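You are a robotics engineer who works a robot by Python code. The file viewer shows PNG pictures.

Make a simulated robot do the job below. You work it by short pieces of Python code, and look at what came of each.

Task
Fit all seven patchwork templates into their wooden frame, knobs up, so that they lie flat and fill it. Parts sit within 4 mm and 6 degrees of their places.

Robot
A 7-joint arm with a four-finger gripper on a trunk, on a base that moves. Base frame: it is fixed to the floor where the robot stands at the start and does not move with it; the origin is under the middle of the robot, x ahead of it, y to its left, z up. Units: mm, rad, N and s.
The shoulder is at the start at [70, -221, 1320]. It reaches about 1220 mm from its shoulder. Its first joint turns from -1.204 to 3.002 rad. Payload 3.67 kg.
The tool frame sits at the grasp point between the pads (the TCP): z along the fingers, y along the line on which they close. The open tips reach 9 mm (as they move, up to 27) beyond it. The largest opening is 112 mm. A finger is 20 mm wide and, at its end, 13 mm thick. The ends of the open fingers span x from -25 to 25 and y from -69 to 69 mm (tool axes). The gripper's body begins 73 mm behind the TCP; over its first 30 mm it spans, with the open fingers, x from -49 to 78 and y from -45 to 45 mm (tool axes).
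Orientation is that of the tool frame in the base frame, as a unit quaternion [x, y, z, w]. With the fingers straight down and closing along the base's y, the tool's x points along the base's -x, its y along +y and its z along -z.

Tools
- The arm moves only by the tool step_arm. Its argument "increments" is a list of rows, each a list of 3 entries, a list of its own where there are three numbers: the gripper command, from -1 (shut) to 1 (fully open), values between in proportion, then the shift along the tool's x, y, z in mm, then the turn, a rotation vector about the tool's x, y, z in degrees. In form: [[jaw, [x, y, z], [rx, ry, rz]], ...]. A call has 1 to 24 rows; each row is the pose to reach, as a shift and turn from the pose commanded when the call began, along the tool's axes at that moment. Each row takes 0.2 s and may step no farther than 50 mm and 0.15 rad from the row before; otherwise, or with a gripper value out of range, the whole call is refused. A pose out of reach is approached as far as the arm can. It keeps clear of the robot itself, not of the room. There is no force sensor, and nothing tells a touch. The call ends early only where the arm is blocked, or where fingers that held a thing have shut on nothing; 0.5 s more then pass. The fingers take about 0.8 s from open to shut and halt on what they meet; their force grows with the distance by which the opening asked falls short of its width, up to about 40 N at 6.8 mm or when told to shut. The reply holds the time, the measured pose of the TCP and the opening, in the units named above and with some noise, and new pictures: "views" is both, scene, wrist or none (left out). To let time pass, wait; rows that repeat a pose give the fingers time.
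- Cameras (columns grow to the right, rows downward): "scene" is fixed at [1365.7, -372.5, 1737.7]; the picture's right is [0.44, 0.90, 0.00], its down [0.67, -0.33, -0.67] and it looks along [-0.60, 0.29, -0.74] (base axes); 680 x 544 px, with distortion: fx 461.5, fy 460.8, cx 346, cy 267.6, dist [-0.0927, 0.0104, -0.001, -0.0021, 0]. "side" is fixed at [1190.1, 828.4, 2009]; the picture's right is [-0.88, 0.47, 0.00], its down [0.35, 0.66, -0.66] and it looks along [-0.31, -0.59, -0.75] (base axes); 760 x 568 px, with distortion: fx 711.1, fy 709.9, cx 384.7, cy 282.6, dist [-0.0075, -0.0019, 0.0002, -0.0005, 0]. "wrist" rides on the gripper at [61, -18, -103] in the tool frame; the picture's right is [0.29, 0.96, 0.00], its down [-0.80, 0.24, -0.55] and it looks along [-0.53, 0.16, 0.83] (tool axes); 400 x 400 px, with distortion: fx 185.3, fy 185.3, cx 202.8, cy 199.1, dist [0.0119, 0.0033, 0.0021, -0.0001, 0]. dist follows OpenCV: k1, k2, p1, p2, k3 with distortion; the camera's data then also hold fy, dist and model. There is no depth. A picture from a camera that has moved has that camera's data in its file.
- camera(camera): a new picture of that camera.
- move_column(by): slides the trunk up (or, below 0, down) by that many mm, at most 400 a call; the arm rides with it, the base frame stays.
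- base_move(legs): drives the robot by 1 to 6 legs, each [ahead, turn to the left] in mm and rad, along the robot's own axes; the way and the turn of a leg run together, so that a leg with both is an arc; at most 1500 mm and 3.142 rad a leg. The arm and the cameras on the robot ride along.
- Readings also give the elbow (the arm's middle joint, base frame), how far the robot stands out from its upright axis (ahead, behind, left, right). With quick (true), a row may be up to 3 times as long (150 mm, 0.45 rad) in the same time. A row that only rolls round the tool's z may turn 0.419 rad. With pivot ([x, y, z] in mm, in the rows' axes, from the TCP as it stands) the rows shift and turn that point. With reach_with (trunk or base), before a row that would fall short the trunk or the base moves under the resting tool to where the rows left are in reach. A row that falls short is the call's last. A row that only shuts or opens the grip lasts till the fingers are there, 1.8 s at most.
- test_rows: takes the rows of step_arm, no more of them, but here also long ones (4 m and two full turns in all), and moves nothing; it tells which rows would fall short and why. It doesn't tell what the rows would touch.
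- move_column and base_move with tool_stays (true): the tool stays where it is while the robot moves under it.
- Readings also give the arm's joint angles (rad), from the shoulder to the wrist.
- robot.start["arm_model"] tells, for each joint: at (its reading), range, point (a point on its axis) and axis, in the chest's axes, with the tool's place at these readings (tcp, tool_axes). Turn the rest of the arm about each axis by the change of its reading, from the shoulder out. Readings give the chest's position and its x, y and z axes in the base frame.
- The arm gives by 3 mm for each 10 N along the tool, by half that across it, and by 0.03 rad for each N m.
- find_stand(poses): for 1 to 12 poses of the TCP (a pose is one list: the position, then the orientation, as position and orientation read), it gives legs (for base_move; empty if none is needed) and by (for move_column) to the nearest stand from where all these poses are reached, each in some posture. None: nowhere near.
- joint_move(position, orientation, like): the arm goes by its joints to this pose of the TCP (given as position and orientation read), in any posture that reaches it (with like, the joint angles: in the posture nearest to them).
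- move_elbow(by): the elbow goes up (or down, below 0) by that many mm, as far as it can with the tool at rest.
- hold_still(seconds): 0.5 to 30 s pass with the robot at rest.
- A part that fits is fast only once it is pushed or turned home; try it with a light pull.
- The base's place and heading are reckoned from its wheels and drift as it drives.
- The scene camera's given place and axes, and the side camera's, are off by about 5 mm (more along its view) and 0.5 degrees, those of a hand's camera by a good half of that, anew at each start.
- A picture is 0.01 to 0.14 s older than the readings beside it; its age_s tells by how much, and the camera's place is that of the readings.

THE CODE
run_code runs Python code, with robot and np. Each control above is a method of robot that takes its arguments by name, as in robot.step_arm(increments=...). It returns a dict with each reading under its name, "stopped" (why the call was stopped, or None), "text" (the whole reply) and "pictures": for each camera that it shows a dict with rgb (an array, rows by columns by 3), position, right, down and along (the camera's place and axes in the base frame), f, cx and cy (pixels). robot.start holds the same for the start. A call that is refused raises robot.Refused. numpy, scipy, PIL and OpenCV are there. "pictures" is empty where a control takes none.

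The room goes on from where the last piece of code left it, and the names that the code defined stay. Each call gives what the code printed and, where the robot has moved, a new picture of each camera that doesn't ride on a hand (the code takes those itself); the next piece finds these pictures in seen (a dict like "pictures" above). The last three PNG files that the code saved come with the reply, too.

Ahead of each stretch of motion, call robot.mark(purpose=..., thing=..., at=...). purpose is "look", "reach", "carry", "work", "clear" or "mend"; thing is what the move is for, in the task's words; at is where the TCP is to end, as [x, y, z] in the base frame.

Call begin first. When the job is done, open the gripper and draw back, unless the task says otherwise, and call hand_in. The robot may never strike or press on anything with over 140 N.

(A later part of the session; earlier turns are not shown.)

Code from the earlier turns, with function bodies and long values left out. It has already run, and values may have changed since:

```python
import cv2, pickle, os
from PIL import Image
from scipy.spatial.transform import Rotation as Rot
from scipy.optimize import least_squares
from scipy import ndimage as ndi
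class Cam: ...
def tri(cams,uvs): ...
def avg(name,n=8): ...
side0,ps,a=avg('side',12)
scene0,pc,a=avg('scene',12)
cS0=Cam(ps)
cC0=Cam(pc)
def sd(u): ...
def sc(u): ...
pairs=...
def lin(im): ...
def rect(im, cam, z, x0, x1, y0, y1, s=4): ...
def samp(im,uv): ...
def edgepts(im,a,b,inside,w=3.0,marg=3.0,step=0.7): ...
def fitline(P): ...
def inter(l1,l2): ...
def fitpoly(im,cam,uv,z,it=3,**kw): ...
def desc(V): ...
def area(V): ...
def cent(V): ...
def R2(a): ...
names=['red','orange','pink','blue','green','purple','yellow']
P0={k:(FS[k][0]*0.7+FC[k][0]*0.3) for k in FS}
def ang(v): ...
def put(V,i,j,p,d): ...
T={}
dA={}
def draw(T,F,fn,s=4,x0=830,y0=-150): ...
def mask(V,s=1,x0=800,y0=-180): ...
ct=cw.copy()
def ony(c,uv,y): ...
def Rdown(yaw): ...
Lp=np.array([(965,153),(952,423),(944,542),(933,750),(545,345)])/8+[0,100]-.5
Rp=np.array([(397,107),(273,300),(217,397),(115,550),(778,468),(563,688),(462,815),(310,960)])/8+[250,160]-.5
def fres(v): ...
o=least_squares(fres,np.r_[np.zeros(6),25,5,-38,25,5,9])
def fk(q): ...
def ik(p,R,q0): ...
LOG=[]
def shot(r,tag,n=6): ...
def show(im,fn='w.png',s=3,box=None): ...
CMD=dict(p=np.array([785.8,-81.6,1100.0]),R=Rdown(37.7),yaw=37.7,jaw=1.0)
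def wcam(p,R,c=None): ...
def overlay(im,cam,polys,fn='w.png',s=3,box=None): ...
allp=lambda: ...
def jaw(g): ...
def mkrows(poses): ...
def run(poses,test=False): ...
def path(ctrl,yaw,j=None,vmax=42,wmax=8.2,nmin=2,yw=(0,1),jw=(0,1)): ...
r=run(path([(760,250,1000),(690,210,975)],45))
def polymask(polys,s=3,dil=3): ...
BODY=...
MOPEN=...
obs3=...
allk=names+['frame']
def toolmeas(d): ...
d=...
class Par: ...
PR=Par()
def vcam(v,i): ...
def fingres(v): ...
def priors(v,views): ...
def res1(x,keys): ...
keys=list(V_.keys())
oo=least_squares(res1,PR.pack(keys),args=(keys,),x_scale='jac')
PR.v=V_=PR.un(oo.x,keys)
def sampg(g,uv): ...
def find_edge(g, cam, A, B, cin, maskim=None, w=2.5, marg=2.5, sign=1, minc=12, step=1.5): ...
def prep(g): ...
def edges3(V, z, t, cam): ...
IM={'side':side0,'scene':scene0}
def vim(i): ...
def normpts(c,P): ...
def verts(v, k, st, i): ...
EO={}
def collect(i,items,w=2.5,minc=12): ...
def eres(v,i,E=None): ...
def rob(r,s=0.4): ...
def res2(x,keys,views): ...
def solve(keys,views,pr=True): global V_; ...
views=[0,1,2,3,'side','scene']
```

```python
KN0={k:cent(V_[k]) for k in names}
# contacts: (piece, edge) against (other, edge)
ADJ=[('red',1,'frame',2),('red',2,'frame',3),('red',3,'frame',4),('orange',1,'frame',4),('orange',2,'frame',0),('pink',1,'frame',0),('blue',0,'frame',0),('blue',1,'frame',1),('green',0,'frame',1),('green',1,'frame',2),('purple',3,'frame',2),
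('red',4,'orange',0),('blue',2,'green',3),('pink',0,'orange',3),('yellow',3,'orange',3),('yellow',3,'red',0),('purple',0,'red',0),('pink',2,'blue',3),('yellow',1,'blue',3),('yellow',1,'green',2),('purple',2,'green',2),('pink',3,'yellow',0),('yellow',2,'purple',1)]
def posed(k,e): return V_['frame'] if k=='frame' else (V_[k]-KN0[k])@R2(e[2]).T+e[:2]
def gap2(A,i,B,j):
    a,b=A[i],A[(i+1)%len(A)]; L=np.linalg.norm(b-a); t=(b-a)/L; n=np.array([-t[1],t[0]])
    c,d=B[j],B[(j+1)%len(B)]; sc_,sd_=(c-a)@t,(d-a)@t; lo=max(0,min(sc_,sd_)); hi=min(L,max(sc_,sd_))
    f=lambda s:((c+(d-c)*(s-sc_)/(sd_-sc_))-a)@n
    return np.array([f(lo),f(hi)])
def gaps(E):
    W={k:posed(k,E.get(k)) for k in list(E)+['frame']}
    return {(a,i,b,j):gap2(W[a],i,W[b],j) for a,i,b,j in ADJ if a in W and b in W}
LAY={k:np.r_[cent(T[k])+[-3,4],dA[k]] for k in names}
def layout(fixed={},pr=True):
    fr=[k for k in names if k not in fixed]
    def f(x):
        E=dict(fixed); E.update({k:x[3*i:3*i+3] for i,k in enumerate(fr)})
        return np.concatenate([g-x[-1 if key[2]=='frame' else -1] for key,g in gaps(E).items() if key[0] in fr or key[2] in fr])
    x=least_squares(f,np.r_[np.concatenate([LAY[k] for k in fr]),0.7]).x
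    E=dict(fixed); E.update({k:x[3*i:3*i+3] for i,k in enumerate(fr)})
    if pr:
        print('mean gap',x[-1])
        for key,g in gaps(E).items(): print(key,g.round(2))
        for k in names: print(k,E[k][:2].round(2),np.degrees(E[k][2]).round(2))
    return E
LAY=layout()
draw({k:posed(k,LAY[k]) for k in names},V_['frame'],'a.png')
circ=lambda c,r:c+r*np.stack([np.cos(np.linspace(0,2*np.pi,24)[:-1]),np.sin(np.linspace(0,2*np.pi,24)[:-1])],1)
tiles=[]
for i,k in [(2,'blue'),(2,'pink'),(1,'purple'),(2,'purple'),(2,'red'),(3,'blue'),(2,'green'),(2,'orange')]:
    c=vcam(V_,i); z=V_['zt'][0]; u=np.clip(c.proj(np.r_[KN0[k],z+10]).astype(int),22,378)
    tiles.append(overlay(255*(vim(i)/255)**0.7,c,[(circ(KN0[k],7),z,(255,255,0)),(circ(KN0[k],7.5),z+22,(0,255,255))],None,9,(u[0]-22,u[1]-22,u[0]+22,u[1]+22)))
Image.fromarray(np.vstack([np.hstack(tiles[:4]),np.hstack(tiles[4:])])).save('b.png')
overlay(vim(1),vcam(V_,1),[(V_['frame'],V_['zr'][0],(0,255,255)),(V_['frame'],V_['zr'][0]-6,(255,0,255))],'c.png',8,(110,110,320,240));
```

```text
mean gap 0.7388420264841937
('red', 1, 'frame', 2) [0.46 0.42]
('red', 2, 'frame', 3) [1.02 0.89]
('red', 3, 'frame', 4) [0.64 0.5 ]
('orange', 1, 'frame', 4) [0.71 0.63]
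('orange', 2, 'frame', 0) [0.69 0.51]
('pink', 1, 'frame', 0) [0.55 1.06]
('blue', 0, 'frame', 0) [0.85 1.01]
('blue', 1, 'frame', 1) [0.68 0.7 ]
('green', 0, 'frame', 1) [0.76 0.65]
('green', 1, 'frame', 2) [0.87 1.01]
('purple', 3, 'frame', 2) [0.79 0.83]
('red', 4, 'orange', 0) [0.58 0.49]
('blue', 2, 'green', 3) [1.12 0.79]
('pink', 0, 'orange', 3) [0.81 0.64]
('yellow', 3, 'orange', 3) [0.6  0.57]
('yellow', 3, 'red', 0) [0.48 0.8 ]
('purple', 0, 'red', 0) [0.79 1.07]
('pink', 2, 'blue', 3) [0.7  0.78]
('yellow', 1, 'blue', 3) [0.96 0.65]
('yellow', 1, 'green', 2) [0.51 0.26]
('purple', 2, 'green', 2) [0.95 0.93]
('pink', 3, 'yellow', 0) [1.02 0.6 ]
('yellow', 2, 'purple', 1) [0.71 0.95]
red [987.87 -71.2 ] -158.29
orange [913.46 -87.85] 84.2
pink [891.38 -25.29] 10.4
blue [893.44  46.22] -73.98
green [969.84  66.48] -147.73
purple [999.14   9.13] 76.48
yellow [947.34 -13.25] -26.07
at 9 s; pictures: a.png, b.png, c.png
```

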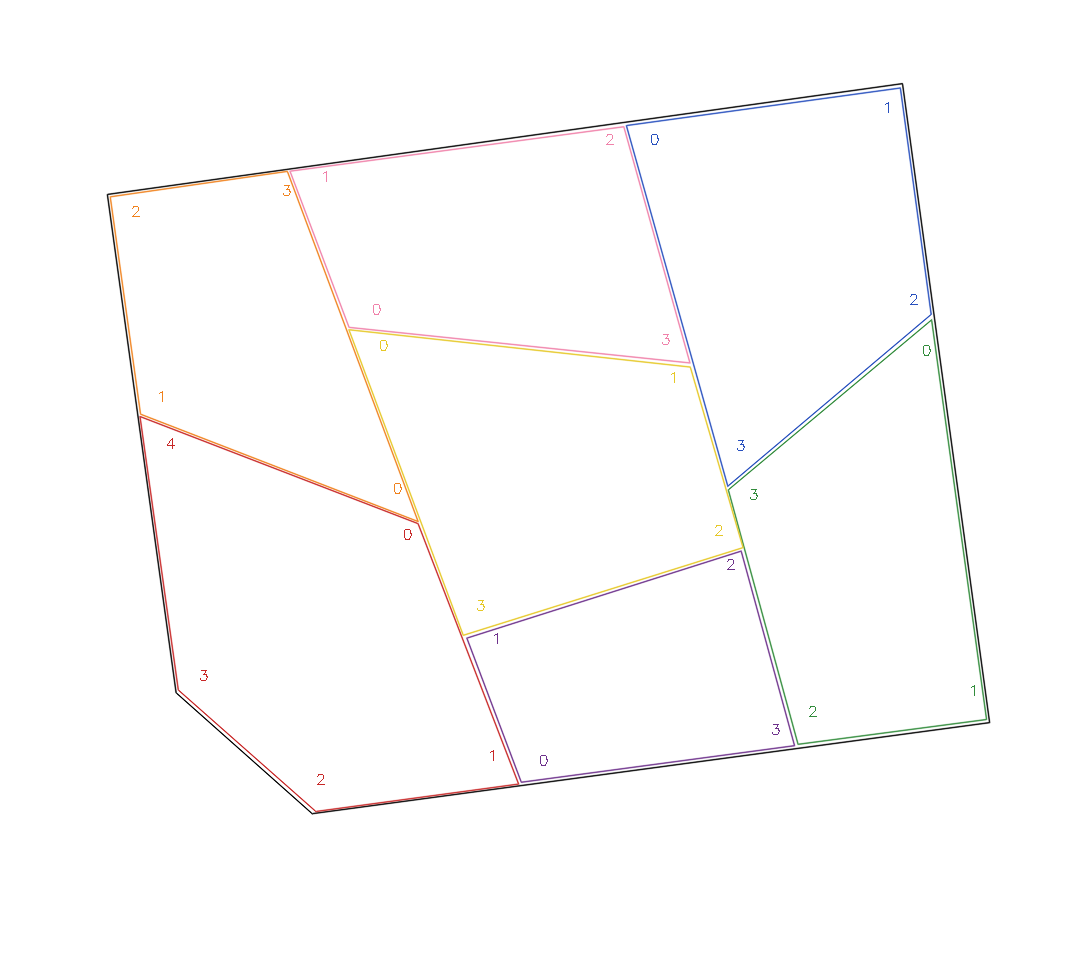

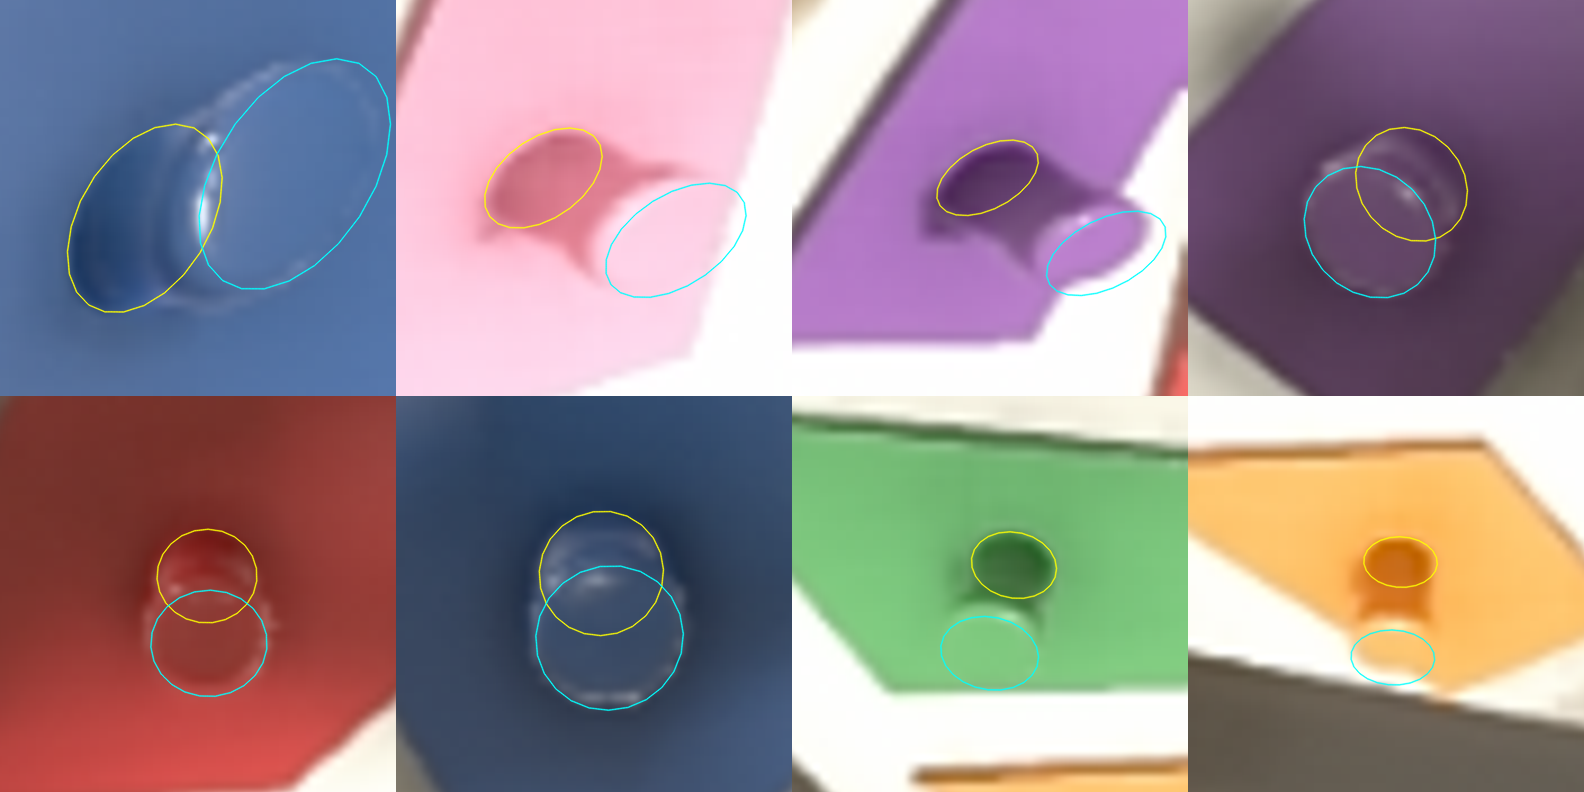

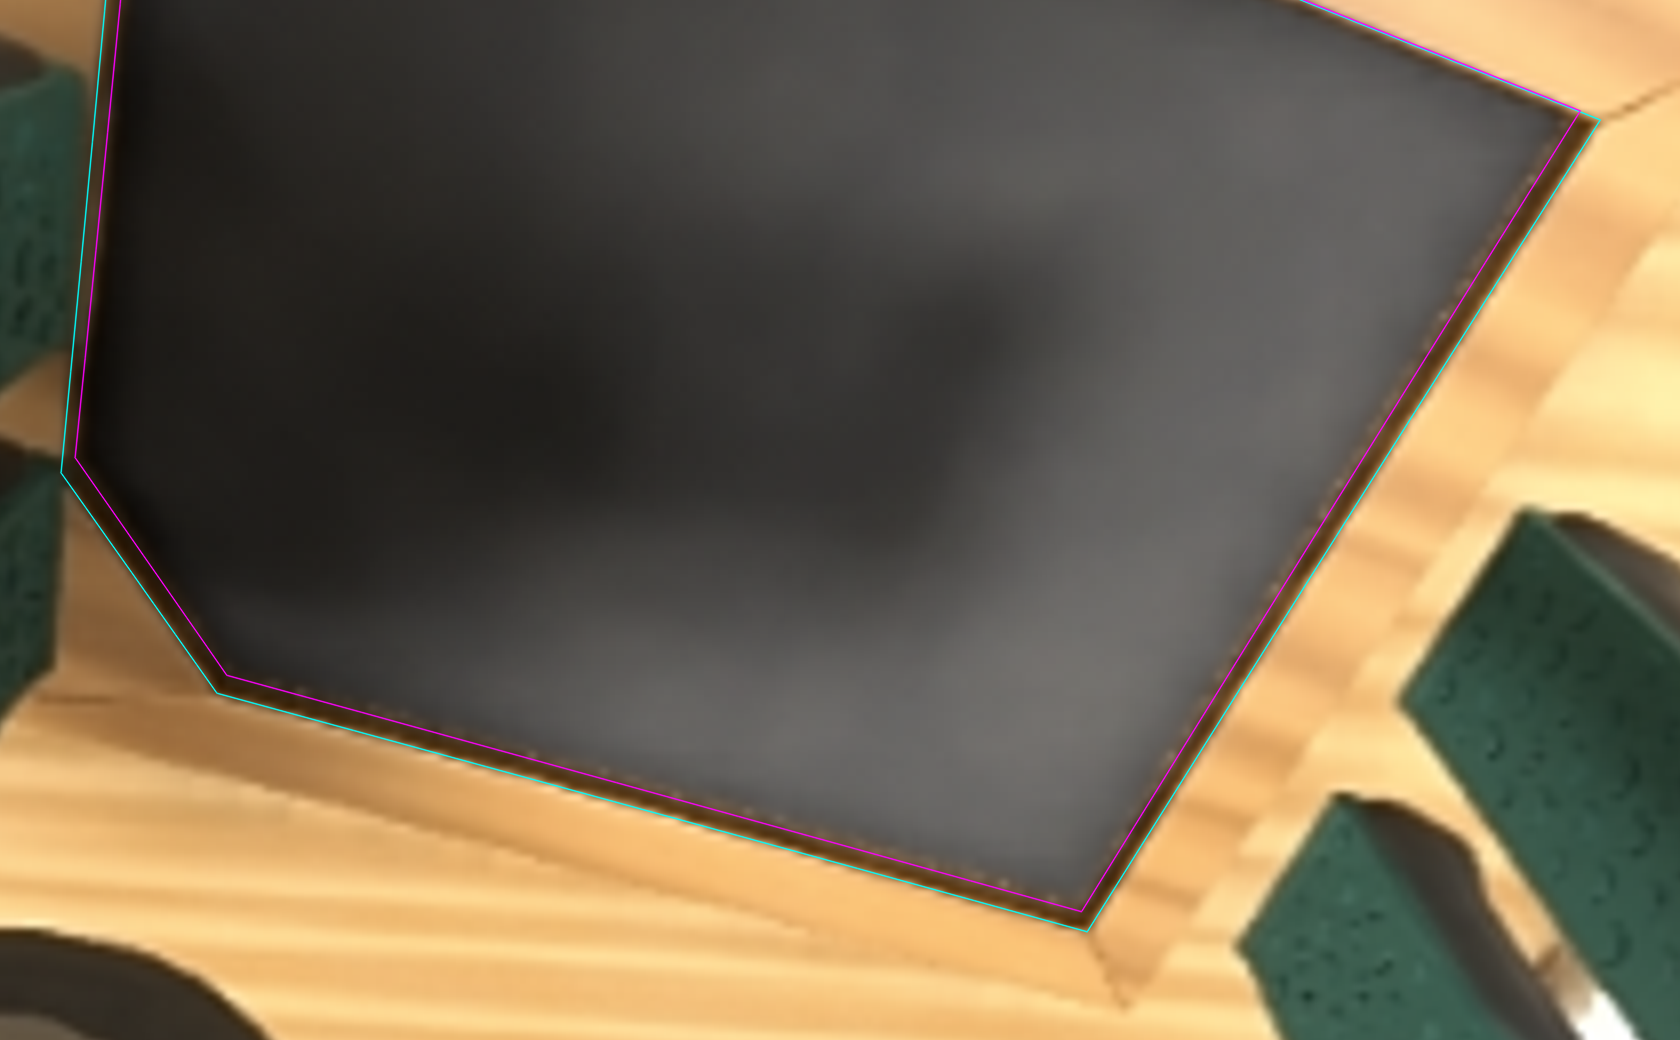

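```python
def lum(im): return im@np.array([.299,.587,.114])
def profile(i,V,j,z,ds=np.arange(-6,4.01,0.5),tr=(0.2,0.8)):
    c=vcam(V_,i); a,b=V[j],V[(j+1)%len(V)]; t=(b-a)/np.linalg.norm(b-a); n=np.array([-t[1],t[0]])
    P=a+np.linspace(*tr,150)[:,None,None]*(b-a)+ds[None,:,None]*n
    uv=c.proj(np.concatenate([P,np.full(P.shape[:2]+(1,),z)],-1))
    S_=np.stack([ndi.map_coordinates(vim(i)[...,ch],[uv[...,1],uv[...,0]],order=3) for ch in range(3)],-1).mean(0)
    print('d ',ds); print('Y ',lum(S_).round()); print('RB',(S_[:,0]-S_[:,2]).round())
for j in (0,1,2): profile(1,V_['frame'],j,V_['zr'][0],np.arange(-9,3.01,0.5))
profile(0,V_['frame'],0,V_['zr'][0])
profile(3,V_['blue'],3,V_['zt'][0]); profile(3,V_['blue'],2,V_['zt'][0])
```

```text
d  [-9.  -8.5 -8.  -7.5 -7.  -6.5 -6.  -5.5 -5.  -4.5 -4.  -3.5 -3.  -2.5 -2.  -1.5 -1.  -0.5  0.   0.5  1.   1.5  2.   2.5  3. ]
Y  [ 72.  71.  71.  70.  69.  69.  68.  67.  66.  64.  63.  61.  60.  59.  57.  53.  52.  69. 109. 149. 167. 167. 164. 162. 162.]
RB [ 4.  4.  4.  4.  4.  4.  4.  3.  3.  3.  3.  3.  3.  4.  7. 14. 24. 39. 54. 68. 77. 82. 83. 83. 82.]
d  [-9.  -8.5 -8.  -7.5 -7.  -6.5 -6.  -5.5 -5.  -4.5 -4.  -3.5 -3.  -2.5 -2.  -1.5 -1.  -0.5  0.   0.5  1.   1.5  2.   2.5  3. ]
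Y  [ 95.  94.  93.  92.  91.  90.  90.  93.  96.  97.  93.  85.  76.  68.  65.  69.  81. 104. 134. 166. 189. 200. 202. 201. 199.]
RB [  5.   5.   6.   7.   9.  12.  15.  20.  25.  31.  37.  43.  49.  55.  61.  67.  74.  81.  89.  96. 102. 107. 111. 115. 117.]
d  [-9.  -8.5 -8.  -7.5 -7.  -6.5 -6.  -5.5 -5.  -4.5 -4.  -3.5 -3.  -2.5 -2.  -1.5 -1.  -0.5  0.   0.5  1.   1.5  2.   2.5  3. ]
Y  [ 83.  82.  82.  82.  84.  85.  86.  86.  84.  79.  74.  69.  64.  61.  62.  69.  85. 110. 139. 166. 188. 200. 204. 203. 200.]
RB [  6.   8.  11.  14.  17.  22.  27.  32.  37.  42.  47.  52.  57.  62.  67.  72.  79.  85.  91.  98. 104. 109. 114. 118. 121.]
d  [-6.  -5.5 -5.  -4.5 -4.  -3.5 -3.  -2.5 -2.  -1.5 -1.  -0.5  0.   0.5  1.   1.5  2.   2.5  3.   3.5  4. ]
Y  [ 99.  98.  98.  97.  96.  95.  93.  93.  95. 101. 114. 131. 151. 170. 184. 193. 196. 196. 194. 192. 188.]
RB [  5.   6.   7.   8.  11.  14.  19.  25.  32.  40.  49.  58.  68.  77.  85.  92.  97. 101. 104. 105. 105.]
d  [-6.  -5.5 -5.  -4.5 -4.  -3.5 -3.  -2.5 -2.  -1.5 -1.  -0.5  0.   0.5  1.   1.5  2.   2.5  3.   3.5  4. ]
Y  [ 45.  45.  45.  45.  45.  45.  45.  44.  44.  43.  46.  57.  72.  86.  93.  94.  95.  96.  97. 100. 102.]
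RB [-37. -37. -37. -37. -37. -37. -36. -34. -32. -28. -22. -14.  -6.   1.   8.  13.  16.  18.  19.  20.  21.]
d  [-6.  -5.5 -5.  -4.5 -4.  -3.5 -3.  -2.5 -2.  -1.5 -1.  -0.5  0.   0.5  1.   1.5  2.   2.5  3.   3.5  4. ]
Y  [ 59.  59.  60.  60.  60.  61.  61.  60.  58.  58.  65.  84. 114. 143. 159. 164. 163. 162. 163. 164. 166.]
RB [-54. -55. -55. -56. -56. -55. -54. -52. -48. -42. -33. -23. -13.  -3.   6.  13.  17.  20.  22.  22.  23.]
at 9 s; pictures: none, as the robot has not moved
```

```python
def collect(i,items,w=2.5,minc=10):
    c=vcam(PR.v,i); im=vim(i); m=None if isinstance(i,str) else LOG[i]['mask']
    g=prep(lum(im)); out=[]
    for k,st in items:
        Xt,Xb=verts(PR.v,k,st,i); n=len(Xt); vis=edges3(Xt[:,:2],0,0,c)
        for j in range(n):
            X=Xb if vis[j] else Xt
            P=find_edge(g,c,X[j],X[(j+1)%n],X.mean(0),m,w=w,minc=minc)
            if len(P)>=3: out.append((k,st,j,vis[j],P,normpts(c,P)))
    EO[i]=out
for i in views: collect(i,[(k,'tray') for k in allk if not(k=='frame' and i in(2,3))])
solve(list(V_.keys()),views)
KN0={k:cent(V_[k]) for k in names}
LAY=layout()
robot.mark(purpose='reach',thing='blue patchwork template',at=[*KN0['blue'].round(1),919])
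r=run(path([(*KN0['blue'],943)],40,jaw(34),vmax=12)); d=shot(r,'preblue',10); show(d['im'],'a.png')
```

```text
cost 165.61527177462122 3241
mount [-5.0966 -0.5528  3.9917  0.0009 -0.0011  0.0006] +- [0.2433 0.2117 1.0434 0.0011 0.0012 0.0014]
side [-1.0998  3.4165 -3.0598  0.     -0.0003  0.0059] +- [2.0587 2.1715 2.3356 0.0015 0.0015 0.0014]
scene [ 7.381   3.936   5.1999 -0.0032  0.0073 -0.0027] +- [1.7357 1.435  2.1622 0.001  0.0015 0.0013]
zt [885.9097] +- [1.1756]
zr [897.2756] +- [1.1829]
fing [ 24.4578   5.09   -36.3336  24.4784   5.8128   8.7819] +- [0.3495 0.3539 1.0594 0.3092 0.4039 0.9621]
red L [70.  51.2 45.8 69.1 74.5] A [132.1  76.6 130.8 139.5  61. ] area -5621 [829.8 287.8]
orange L [74.5 55.  44.8 93.7] A [ 48.4 119.1  90.3 102.2] area -3843 [904.5 425.8]
pink L [42.  84.5 61.6 85.9] A [116.6  76.9  98.1  68.4] area -4187 [641.3 338.5]
blue L [69.4 57.2 66.8 93.9] A [ 82.1  90.  122.4  65.5] area -4838 [683.5 211.6]
green L [100.8  47.6  65.9  66.3] A [ 58.   89.6  97.9 114.5] area -4390 [911.5 344.1]
purple L [38.6 72.1 50.7 69.1] A [103.1  87.   87.6  82.3] area -3122 [873.3 232.8]
yellow L [86.7 47.  73.4 81.7] A [ 63.3 111.6  91.9  93.2] area -4888 [750.3 378.8]
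frame L [200.7 161.3 170.9  45.5 125.8] A [ 90.1  89.8  89.9 130.7 139.5] area -31722 [942.9 -11.6]
v0 [ 0.0081  0.3304  0.0423 -0.0013  0.0006  0.0001] +- [0.4022 0.4025 0.3955 0.001  0.0011 0.0009]
v1 [ 0.6203  0.3199 -0.5848 -0.0021  0.0006  0.0014] +- [0.3731 0.3636 0.3261 0.001  0.0012 0.0009]
v2 [ 0.1722  0.2262  0.2533 -0.0032  0.0046 -0.0029] +- [0.3604 0.3668 0.3189 0.0011 0.001  0.0009]
v3 [0.3003 0.6137 0.1674 0.0017 0.0025 0.0026] +- [0.3732 0.3652 0.3325 0.0012 0.0011 0.0009]
th [3.951] +- [0.179]
bias [-0.1412 -0.0546 -0.1017] +- [0.0534 0.0432 0.0347]
biasf [-0.0462 -0.1011 -0.0356] +- [0.0919 0.0876 0.0797]
mean gap 0.6120745885931317
('red', 1, 'frame', 2) [0.35 0.32]
('red', 2, 'frame', 3) [0.87 0.76]
('red', 3, 'frame', 4) [0.54 0.38]
('orange', 1, 'frame', 4) [0.52 0.43]
('orange', 2, 'frame', 0) [0.61 0.38]
('pink', 1, 'frame', 0) [0.47 0.9 ]
('blue', 0, 'frame', 0) [0.78 0.88]
('blue', 1, 'frame', 1) [0.45 0.39]
('green', 0, 'frame', 1) [0.74 0.6 ]
('green', 1, 'frame', 2) [0.78 0.92]
('purple', 3, 'frame', 2) [0.65 0.74]
('red', 4, 'orange', 0) [0.53 0.32]
('blue', 2, 'green', 3) [1.1  0.66]
('pink', 0, 'orange', 3) [0.74 0.49]
('yellow', 3, 'orange', 3) [0.47 0.29]
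('yellow', 3, 'red', 0) [0.37 0.6 ]
('purple', 0, 'red', 0) [0.71 0.97]
('pink', 2, 'blue', 3) [0.6  0.66]
('yellow', 1, 'blue', 3) [0.47 0.62]
('yellow', 1, 'green', 2) [0.31 0.26]
('purple', 2, 'green', 2) [0.83 0.87]
('pink', 3, 'yellow', 0) [0.85 0.54]
('yellow', 2, 'purple', 1) [0.56 0.88]
red [987.88 -71.26] -158.3
orange [913.43 -87.98] 84.21
pink [891.34 -25.32] 10.52
blue [893.36  46.34] -73.91
green [969.93  66.46] -147.71
purple [999.14   9.08] 76.46
yellow [947.29 -13.28] -25.97
t 10.2 pos [684.1, 212.5, 943.1] cmd [683.5 211.6 943. ] 40.0 gap 33.6 rot err [-0.01  0.36 -0.12] j [2.265, -0.094, -0.089, 2.061, 0.564, -0.248, -0.576] chest [46.6, 15.1, 1321.1]
at 10 s; pictures: scene, side, a.png
```

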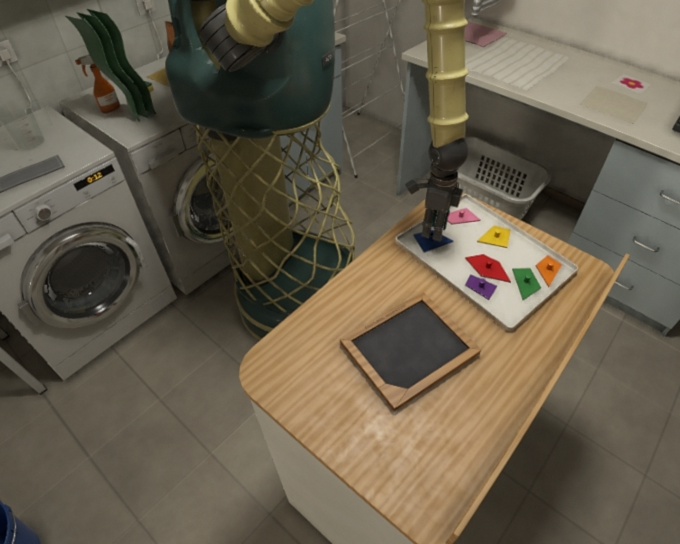

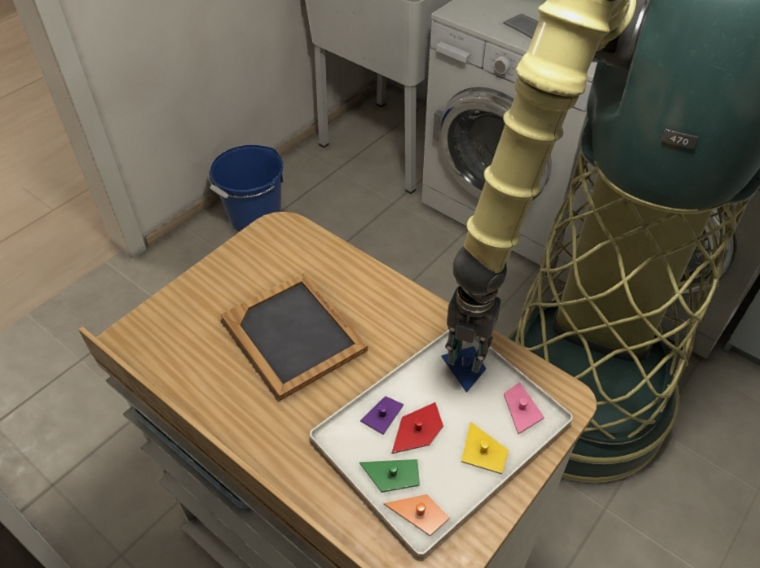

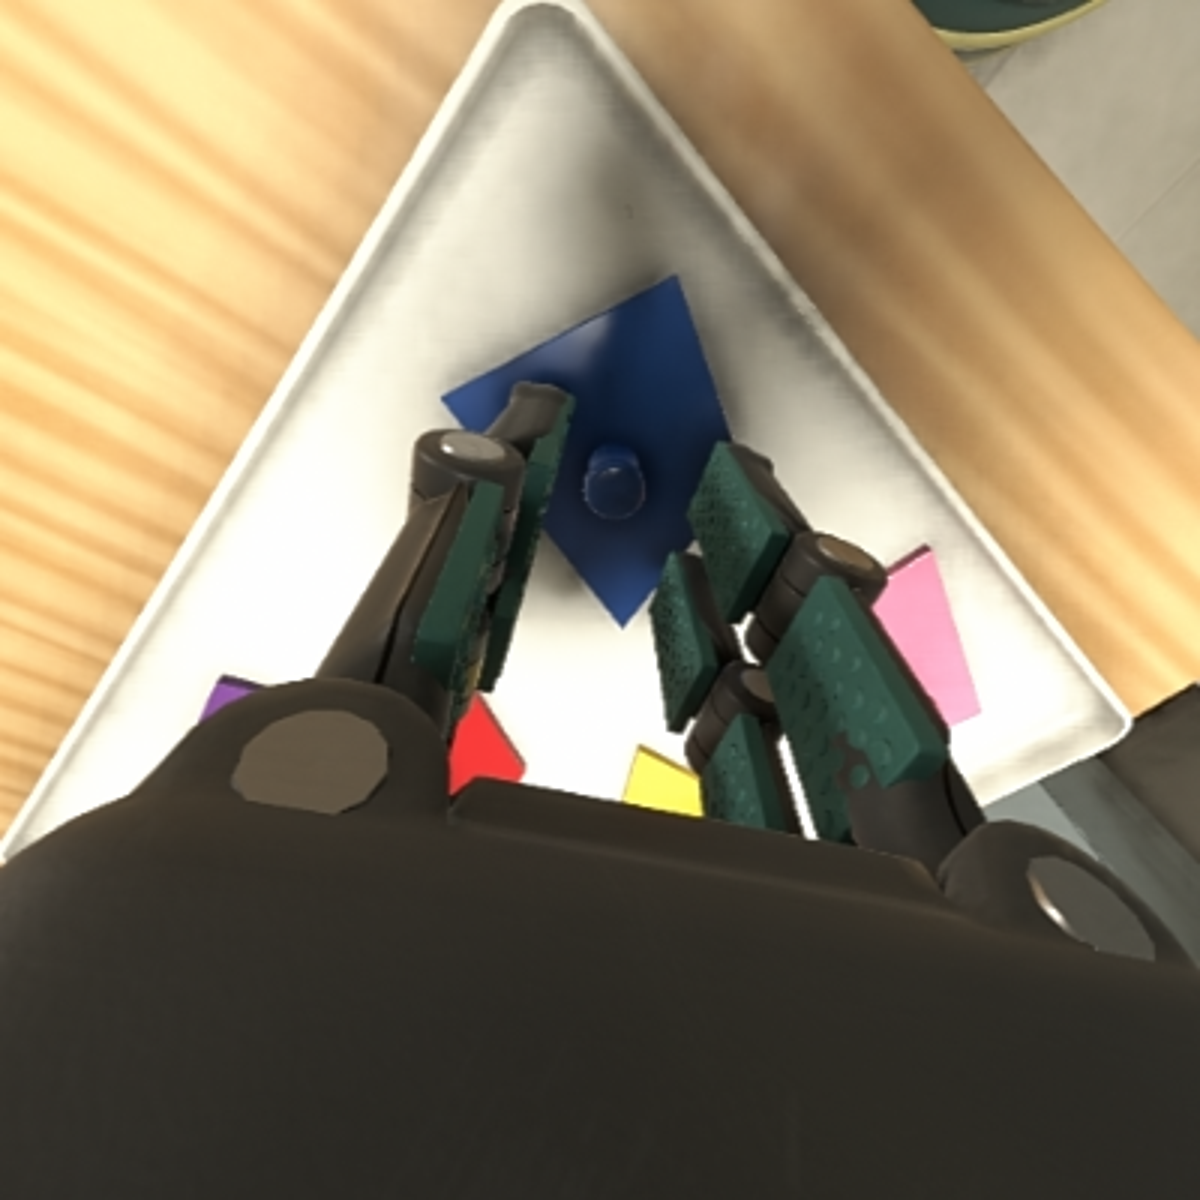

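```python
M34=polymask([BODY,[(315,680),(408,520),(412,440),(440,428),(485,430),(510,405),(515,382),(555,382),(576,398),(545,530),(495,690),(475,695),(450,750)],[(686,515),(718,440),(770,458),(812,530),(860,540),(888,575),(878,610),(950,730),(955,775),(990,825),(940,890),(700,820),(685,735),(668,732),(648,607),(670,552)]],dil=2)
LOG[4]['mask']=M34; V_['v4']=np.zeros(6); views=[0,1,2,3,4,'side','scene']
collect(4,[(k,'tray') for k in names]); solve(['v4'],[4]); collect(4,[(k,'tray') for k in names],w=2)
solve(list(V_.keys()),views)
CT=ct.adj(V_['mount'])
print(ony(CT,np.array([(718,441),(688,512),(672,552),(649,607)])/3-.5,16.8).round(1))
def onx(c,uv,x):
    d=c.ray(uv); t=(np.array(x)-c.C[0])/d[:,0]; return c.C+d*t[:,None]
print(onx(CT,np.array([(718,441),(688,512),(672,552),(649,607),(574,398)])/3-.5,[24.5,5.1,-5.1,-24.5,24.5]).round(1))
```

```text
cost 29.02995478932779 282
v4 [ 0.5101  1.1774  0.5415 -0.0011  0.0049  0.0017] +- [0.0748 0.0733 0.1152 0.0009 0.0008 0.0004]
cost 178.31181949427068 3478
mount [-5.1269 -0.5632  4.0038  0.0009 -0.0013  0.0013] +- [0.2391 0.2048 1.0428 0.001  0.0011 0.0013]
side [-1.6421  2.8439 -3.0004  0.0004 -0.0002  0.0059] +- [2.003  2.0361 2.2118 0.0015 0.0015 0.0013]
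scene [ 7.3222  4.0805  4.6459 -0.0035  0.0074 -0.0026] +- [1.6521 1.3894 2.1109 0.001  0.0015 0.0012]
zt [885.9599] +- [1.1425]
zr [897.3492] +- [1.1557]
fing [ 24.4467   5.0875 -36.3151  24.4496   5.8134   8.7771] +- [0.3492 0.3538 1.0591 0.3081 0.4038 0.9621]
red L [69.9 51.2 45.8 69.1 74.5] A [132.1  76.6 130.8 139.5  61. ] area -5618 [829.8 287.6]
orange L [74.5 55.  44.8 93.7] A [ 48.4 119.1  90.3 102.2] area -3842 [904.4 425.6]
pink L [42.  84.5 61.6 85.9] A [116.7  76.8  98.   68.5] area -4189 [641.3 338.2]
blue L [69.4 57.2 66.7 93.9] A [ 82.   89.9 122.6  65.5] area -4830 [683.5 211.4]
green L [100.8  47.6  65.9  66.3] A [ 58.   89.6  97.8 114.5] area -4388 [911.4 343.9]
purple L [38.6 72.1 50.6 69.1] A [102.9  87.   87.7  82.4] area -3123 [873.2 232.6]
yellow L [86.7 47.  73.4 81.6] A [ 63.3 111.5  91.9  93.2] area -4887 [750.3 378.6]
frame L [200.5 161.2 170.8  45.4 125.7] A [ 90.1  89.8  89.9 130.7 139.5] area -31686 [942.9 -11.7]
v0 [ 0.053   0.2826  0.0104 -0.0012  0.0007 -0.0002] +- [0.3965 0.3917 0.3907 0.001  0.0011 0.0009]
v1 [ 0.6172  0.2788 -0.6047 -0.002   0.0005  0.0012] +- [0.3703 0.3617 0.3107 0.001  0.0012 0.0009]
v2 [ 0.1271  0.035   0.2306 -0.0031  0.0049 -0.0034] +- [0.3269 0.3161 0.284  0.001  0.0009 0.0008]
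v3 [0.2802 0.5159 0.0928 0.0016 0.0025 0.0019] +- [0.306  0.303  0.292  0.0012 0.0011 0.0008]
th [3.9973] +- [0.1671]
bias [-0.151  -0.0616 -0.109 ] +- [0.0524 0.0423 0.0338]
biasf [-0.0404 -0.0959 -0.0348] +- [0.0916 0.0869 0.0792]
v4 [ 0.4975  1.0347  0.5301 -0.0009  0.005   0.0011] +- [0.3124 0.3044 0.2902 0.0011 0.001  0.0008]
[[ 24.3  16.8  26.3]
 [  5.7  16.8  26.7]
 [ -5.7  16.8  26.3]
 [-23.8  16.8  26.5]]
[[ 24.5  16.6  25.6]
 [  5.1  17.2  28.2]
 [ -5.1  16.4  24.9]
 [-24.5  17.1  27.6]
 [ 24.5 -17.   24.5]]
at 10 s; pictures: none, as the robot has not moved
```

```python
KN0={k:cent(V_[k]) for k in names}
g=np.r_[KN0['blue']-[0.5,0.9],918.0]
ps_=path([g],40,vmax=12); ps_+=[(g,40,-1.0)]
r=run(ps_); d=shot(r,'gripblue',10); show(d['im'],'a.png'); show(255*(d['im']/255)**0.7,'b.png',8,(130,90,280,240))
```

```text
t 11.7 pos [683.4, 211.2, 918.6] cmd [683.  210.5 918. ] 40 gap 11.2 rot err [-0.15  0.07 -0.12] j [2.218, -0.079, -0.079, 2.049, 0.562, -0.204, -0.578] chest [46.6, 15.1, 1321.0]
at 12 s; pictures: scene, side, a.png, b.png
```

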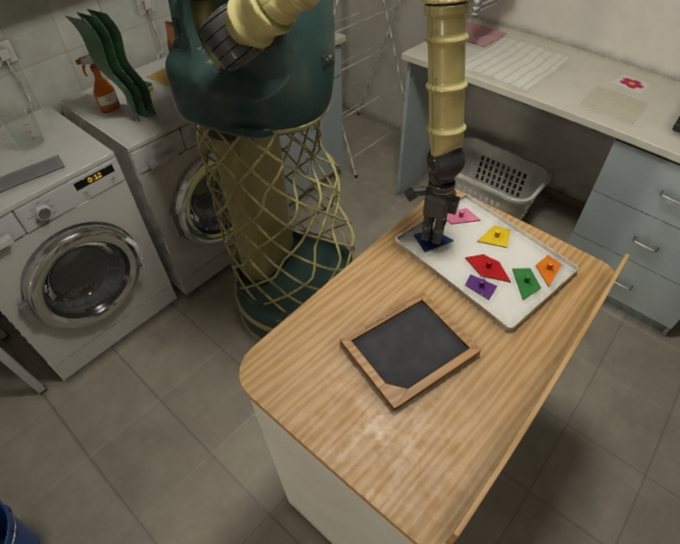

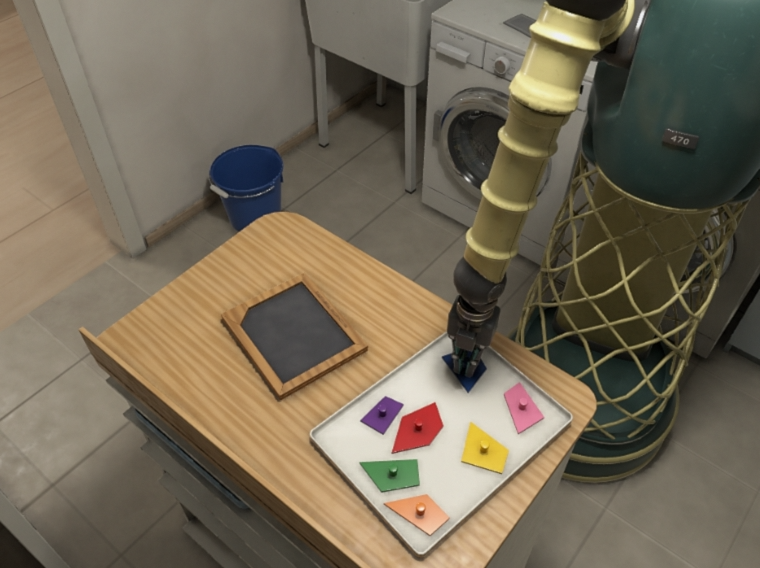

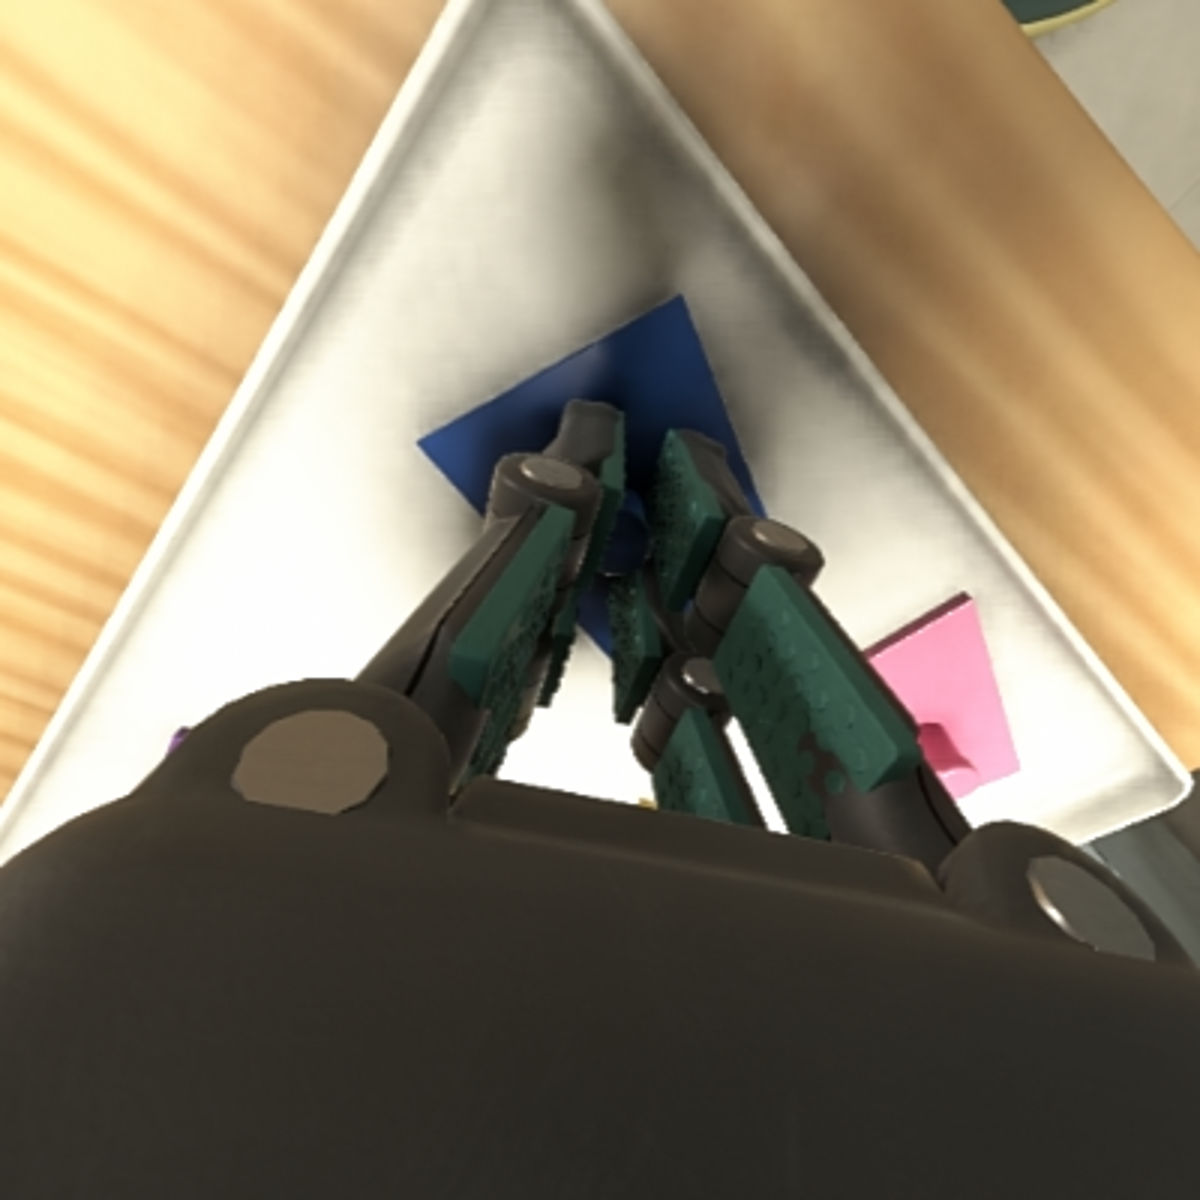

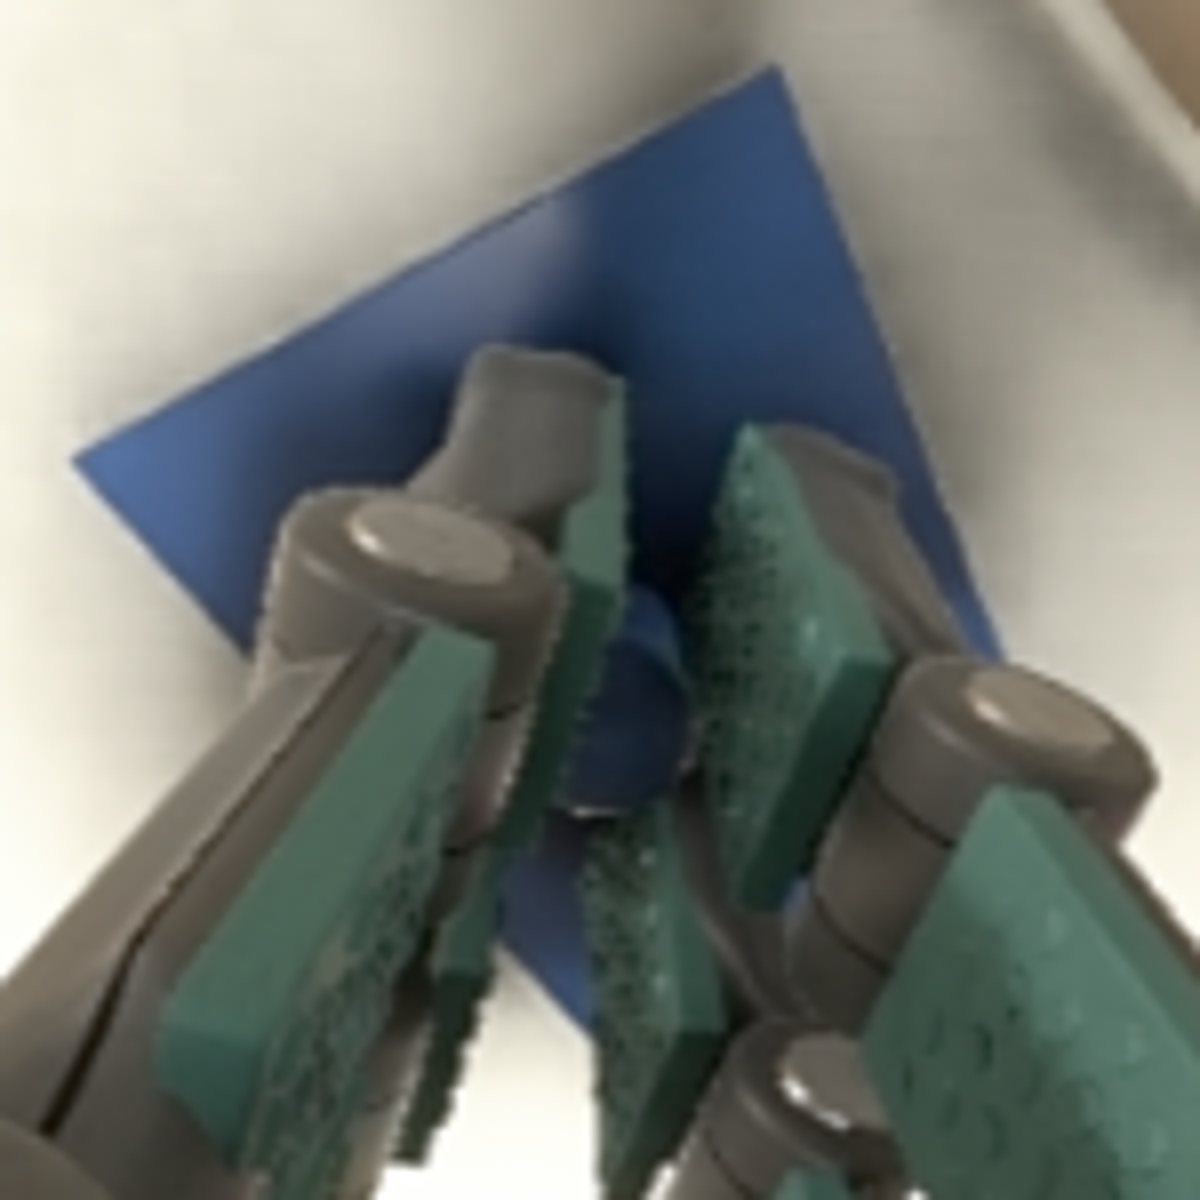

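```python
M11=polymask([BODY,[(355,680),(482,528),(492,470),(510,452),(545,450),(558,435),(565,400),(600,400),(626,412),(626,500),(575,630),(552,708),(535,708),(495,780),(440,790)],[(645,520),(668,428),(700,432),(725,450),(730,470),(757,515),(800,522),(824,555),(812,590),(920,730),(922,755),(975,830),(940,890),(655,810),(632,730),(613,722),(608,585)],[(600,490),(650,490),(650,580),(590,580)]],dil=2)
def kview(i,mask): LOG[i]['mask']=mask; V_['v%d'%i]=np.array([0.4,0.7,0.3,0,0,0])
kview(5,M11)
V_['hblue']=np.array([0,0,-32.5,0,0,np.radians(-40)])
V_['zp']=V_['zr']-2
EXTRA=[]
def res2(x,keys,views):
    v=PR.un(x,keys); r=[]
    for i in views:
        for e in eres(v,i): r.append(rob(e)/(0.12*np.sqrt(max(len(e),6)/2)))
    for k in keys:
        if k.startswith('h'): r.append(np.r_[v[k][:2]/0.5,(v[k][2]-HZ.get(k,(-32.5,1))[0])/HZ.get(k,(0,1))[1],v[k][3:5]/0.006])
    r.append((v['zp']-v['zr']+2)/0.6)
    return np.r_[np.concatenate(r),priors(v,[i for i in views if not isinstance(i,str)]),v['bias']/0.15,v['biasf']/0.15]
HZ={}
for w in (3,2):
    collect(5,[('blue','hblue'),('pink','tray')],w=w); solve(['v5','hblue'],[5])
print(np.degrees(V_['hblue'][3:]))
LAY=layout(pr=False)
def target(k,h,e=None,off=(0,0),dz=0,err=None):
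    # command pose that puts held template k at layout pose e
    e=LAY[k] if e is None else e; H=V_[h]; err=np.array([0.4,0.7,0.3,0,0,0]) if err is None else err
    yaw=e[2]-H[5]
    o_=(Rot.from_rotvec([err[3],err[4],0])*Rot.from_rotvec([0,0,yaw])).apply(H[:3])
    p=np.r_[e[:2]+off,V_['zp'][0]+dz]-o_-err[:3]
    return p,np.degrees(yaw-err[5])
p,y=target('blue','hblue',off=(4.5,-3.5),dz=2.5); print(p,y)
def carry(p,y,h=55):
    p0=CMD['p'].copy(); y0=CMD['yaw']; j=CMD['jaw']
    save=dict(CMD); CMD['p']=p0+[0,0,10]
    mid=path([p0+[0,0,h+15],np.r_[p0[:2]*0.8+p[:2]*0.2,p0[2]+h+15],np.r_[p0[:2]*0.1+p[:2]*0.9,p0[2]+h+15],p+[0,0,h],p+[0,0,14]],y,yw=(0.1,0.92))
    CMD.update(save)
    return [(p0+[0,0,5],y0,j)]+mid[:-1]+[(p+[0,0,8],y,j),(p,y,j)]
ps_=carry(p,y)
for a in ps_: print(a[0].round(1),round(a[1],1))
print(run(ps_,True)['text'])
```

```text
cost 36.585205911309764 260
v5 [-0.7842  1.1104  0.0495 -0.0041  0.0015 -0.0004] +- [0.1744 0.2768 0.3148 0.0011 0.0013 0.0012]
hblue [  1.5498   0.4213 -32.4569   0.0004   0.001   -0.6685] +- [0.062  0.0765 0.2346 0.0054 0.0054 0.0025]
cost 39.977916813036856 286
v5 [-0.7989  1.1416  0.0158 -0.0042  0.0016 -0.0004] +- [0.175  0.2775 0.3153 0.0011 0.0013 0.0012]
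hblue [  1.6058   0.5116 -32.5227   0.0017  -0.0016  -0.6653] +- [0.0635 0.0636 0.2321 0.0053 0.0053 0.0021]
[  0.09573617  -0.09153211 -38.12166748]
[895.82203944  42.55516058 930.07181814] -35.76174974566864
[683.  210.5 923. ] 40
[683.2 210.4 933. ] 40.0
[685.7 208.4 947.6] 38.5
[698.9 198.  965.6] 31.4
[722.7 179.2 976.3] 23.4
[747.9 159.3 981.3] 15.3
[773.4 139.2 983.6] 7.2
[799.  119.  984.3] -0.9
[824.6  98.8 983.6] -8.9
[850.1  78.7 981.2] -17.0
[874.9  59.  975.3] -25.1
[891.7  45.8 963. ] -32.9
[895.7  42.7 949.1] -35.8
[895.8  42.6 938.1] -35.8
[895.8  42.6 930.1] -35.8
every row is in reach
at 12 s; pictures: scene, side
```

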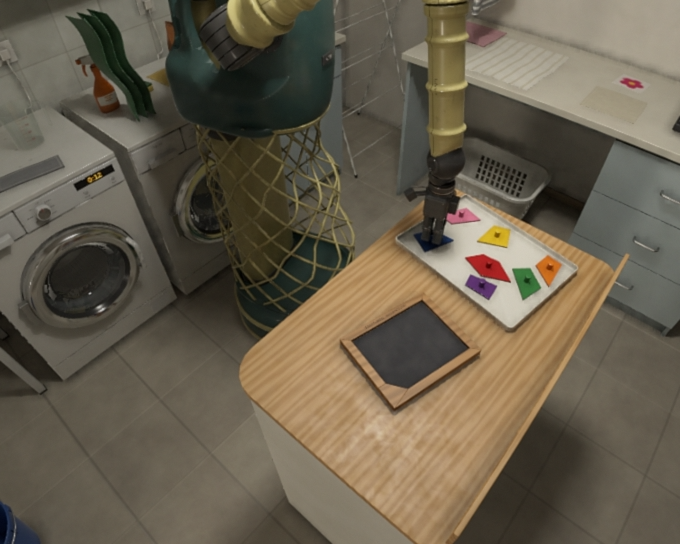

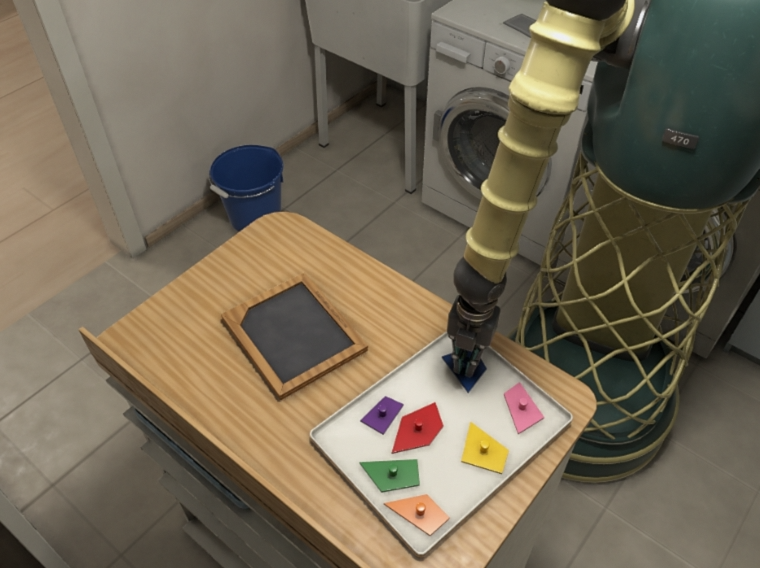

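```python
HP=dict(xy=1.5,tilt=0.05)
def res2(x,keys,views):
    v=PR.un(x,keys); r=[]
    for i in views:
        for e in eres(v,i): r.append(rob(e)/(0.12*np.sqrt(max(len(e),6)/2)))
    for k in keys:
        if k.startswith('h'): r.append(np.r_[v[k][:2]/HP['xy'],(v[k][2]-HZ.get(k,(-32.5,1))[0])/HZ.get(k,(0,1.5))[1],v[k][3:5]/HP['tilt']])
    r.append((v['zp']-v['zr']+2)/0.6)
    return np.r_[np.concatenate(r),priors(v,[i for i in views if not isinstance(i,str)]),v['bias']/0.15,v['biasf']/0.15]
def rep(i): print(i,[(e[0][:2],e[2],int(e[3]),len(r_),round(float(np.median(r_)),2),round(float(np.std(r_)),2)) for e,r_ in zip(EO[i],eres(V_,i))])
rep(5)
solve(['v5','hblue'],[5]); rep(5); print(np.degrees(V_['hblue'][3:]))
def ov(i,items,fn='a.png',s=6,box=(100,50,330,260),gam=0.7,im=None,cam=None,pts=True):
    c=cam or vcam(V_,i); im=vim(i) if im is None else im
    I=np.array(Image.fromarray((255*(np.clip(im,0,255)/255)**gam).astype(np.uint8)).crop(box).resize(((box[2]-box[0])*s,(box[3]-box[1])*s),Image.BICUBIC))
    f=lambda uv:np.round(((uv-box[:2]+.5)*s-.5)*16).astype(np.int32)
    for k,st in items:
        Xt,Xb=verts(V_,k,st,i); n=len(Xt); vis=edges3(Xt[:,:2],0,0,c)
        for j in range(n):
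            for X in ([Xt,Xb] if vis[j] else [Xt]):
                L=np.linspace(X[j],X[(j+1)%n],30); L=L[(L-c.C)@c.R[2]>40]
                if len(L)>1: cv2.polylines(I,[f(np.clip(c.proj(L),-2000,2000))],False,(0,255,255),1,cv2.LINE_AA,4)
    if pts and cam is None:
        for e in EO.get(i,[]):
            for u in f(e[4]): cv2.circle(I,tuple(int(a) for a in u),20,(255,0,0),-1,cv2.LINE_AA,4)
    Image.fromarray(I).save(fn)
ov(5,[('blue','hblue'),('pink','tray')],box=(120,80,350,280))
s1,_,_=avg('side',4)
ov(5,[('blue','tray')],'b.png',12,(430,330,500,400),im=s1,cam=vcam(V_,'side'))
ov(5,[('blue','hblue')],'c.png',12,(430,330,500,400),im=s1,cam=vcam(V_,'side'))
```

```text
5 [('bl', 0, 1, 64, -0.07, 0.17), ('bl', 1, 0, 49, -0.02, 0.13), ('bl', 3, 0, 25, -0.01, 0.05), ('pi', 0, 1, 23, 0.11, 0.05), ('pi', 1, 0, 36, -0.05, 0.12), ('pi', 2, 0, 14, 0.05, 0.44)]
cost 34.66622434174575 286
v5 [-0.7989  1.1416  0.0158 -0.0042  0.0016 -0.0004] +- [0.175  0.2775 0.3153 0.0011 0.0013 0.0012]
hblue [  1.627    0.5501 -32.6594  -0.0004  -0.0079  -0.6653] +- [0.0659 0.1312 0.6741 0.0207 0.0199 0.0031]
5 [('bl', 0, 1, 64, -0.06, 0.17), ('bl', 1, 0, 49, 0.0, 0.13), ('bl', 3, 0, 25, -0.01, 0.04), ('pi', 0, 1, 23, 0.11, 0.05), ('pi', 1, 0, 36, -0.05, 0.12), ('pi', 2, 0, 14, 0.05, 0.44)]
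[ -0.0250967   -0.45476322 -38.1198323 ]
at 12 s; pictures: a.png, b.png, c.png
```

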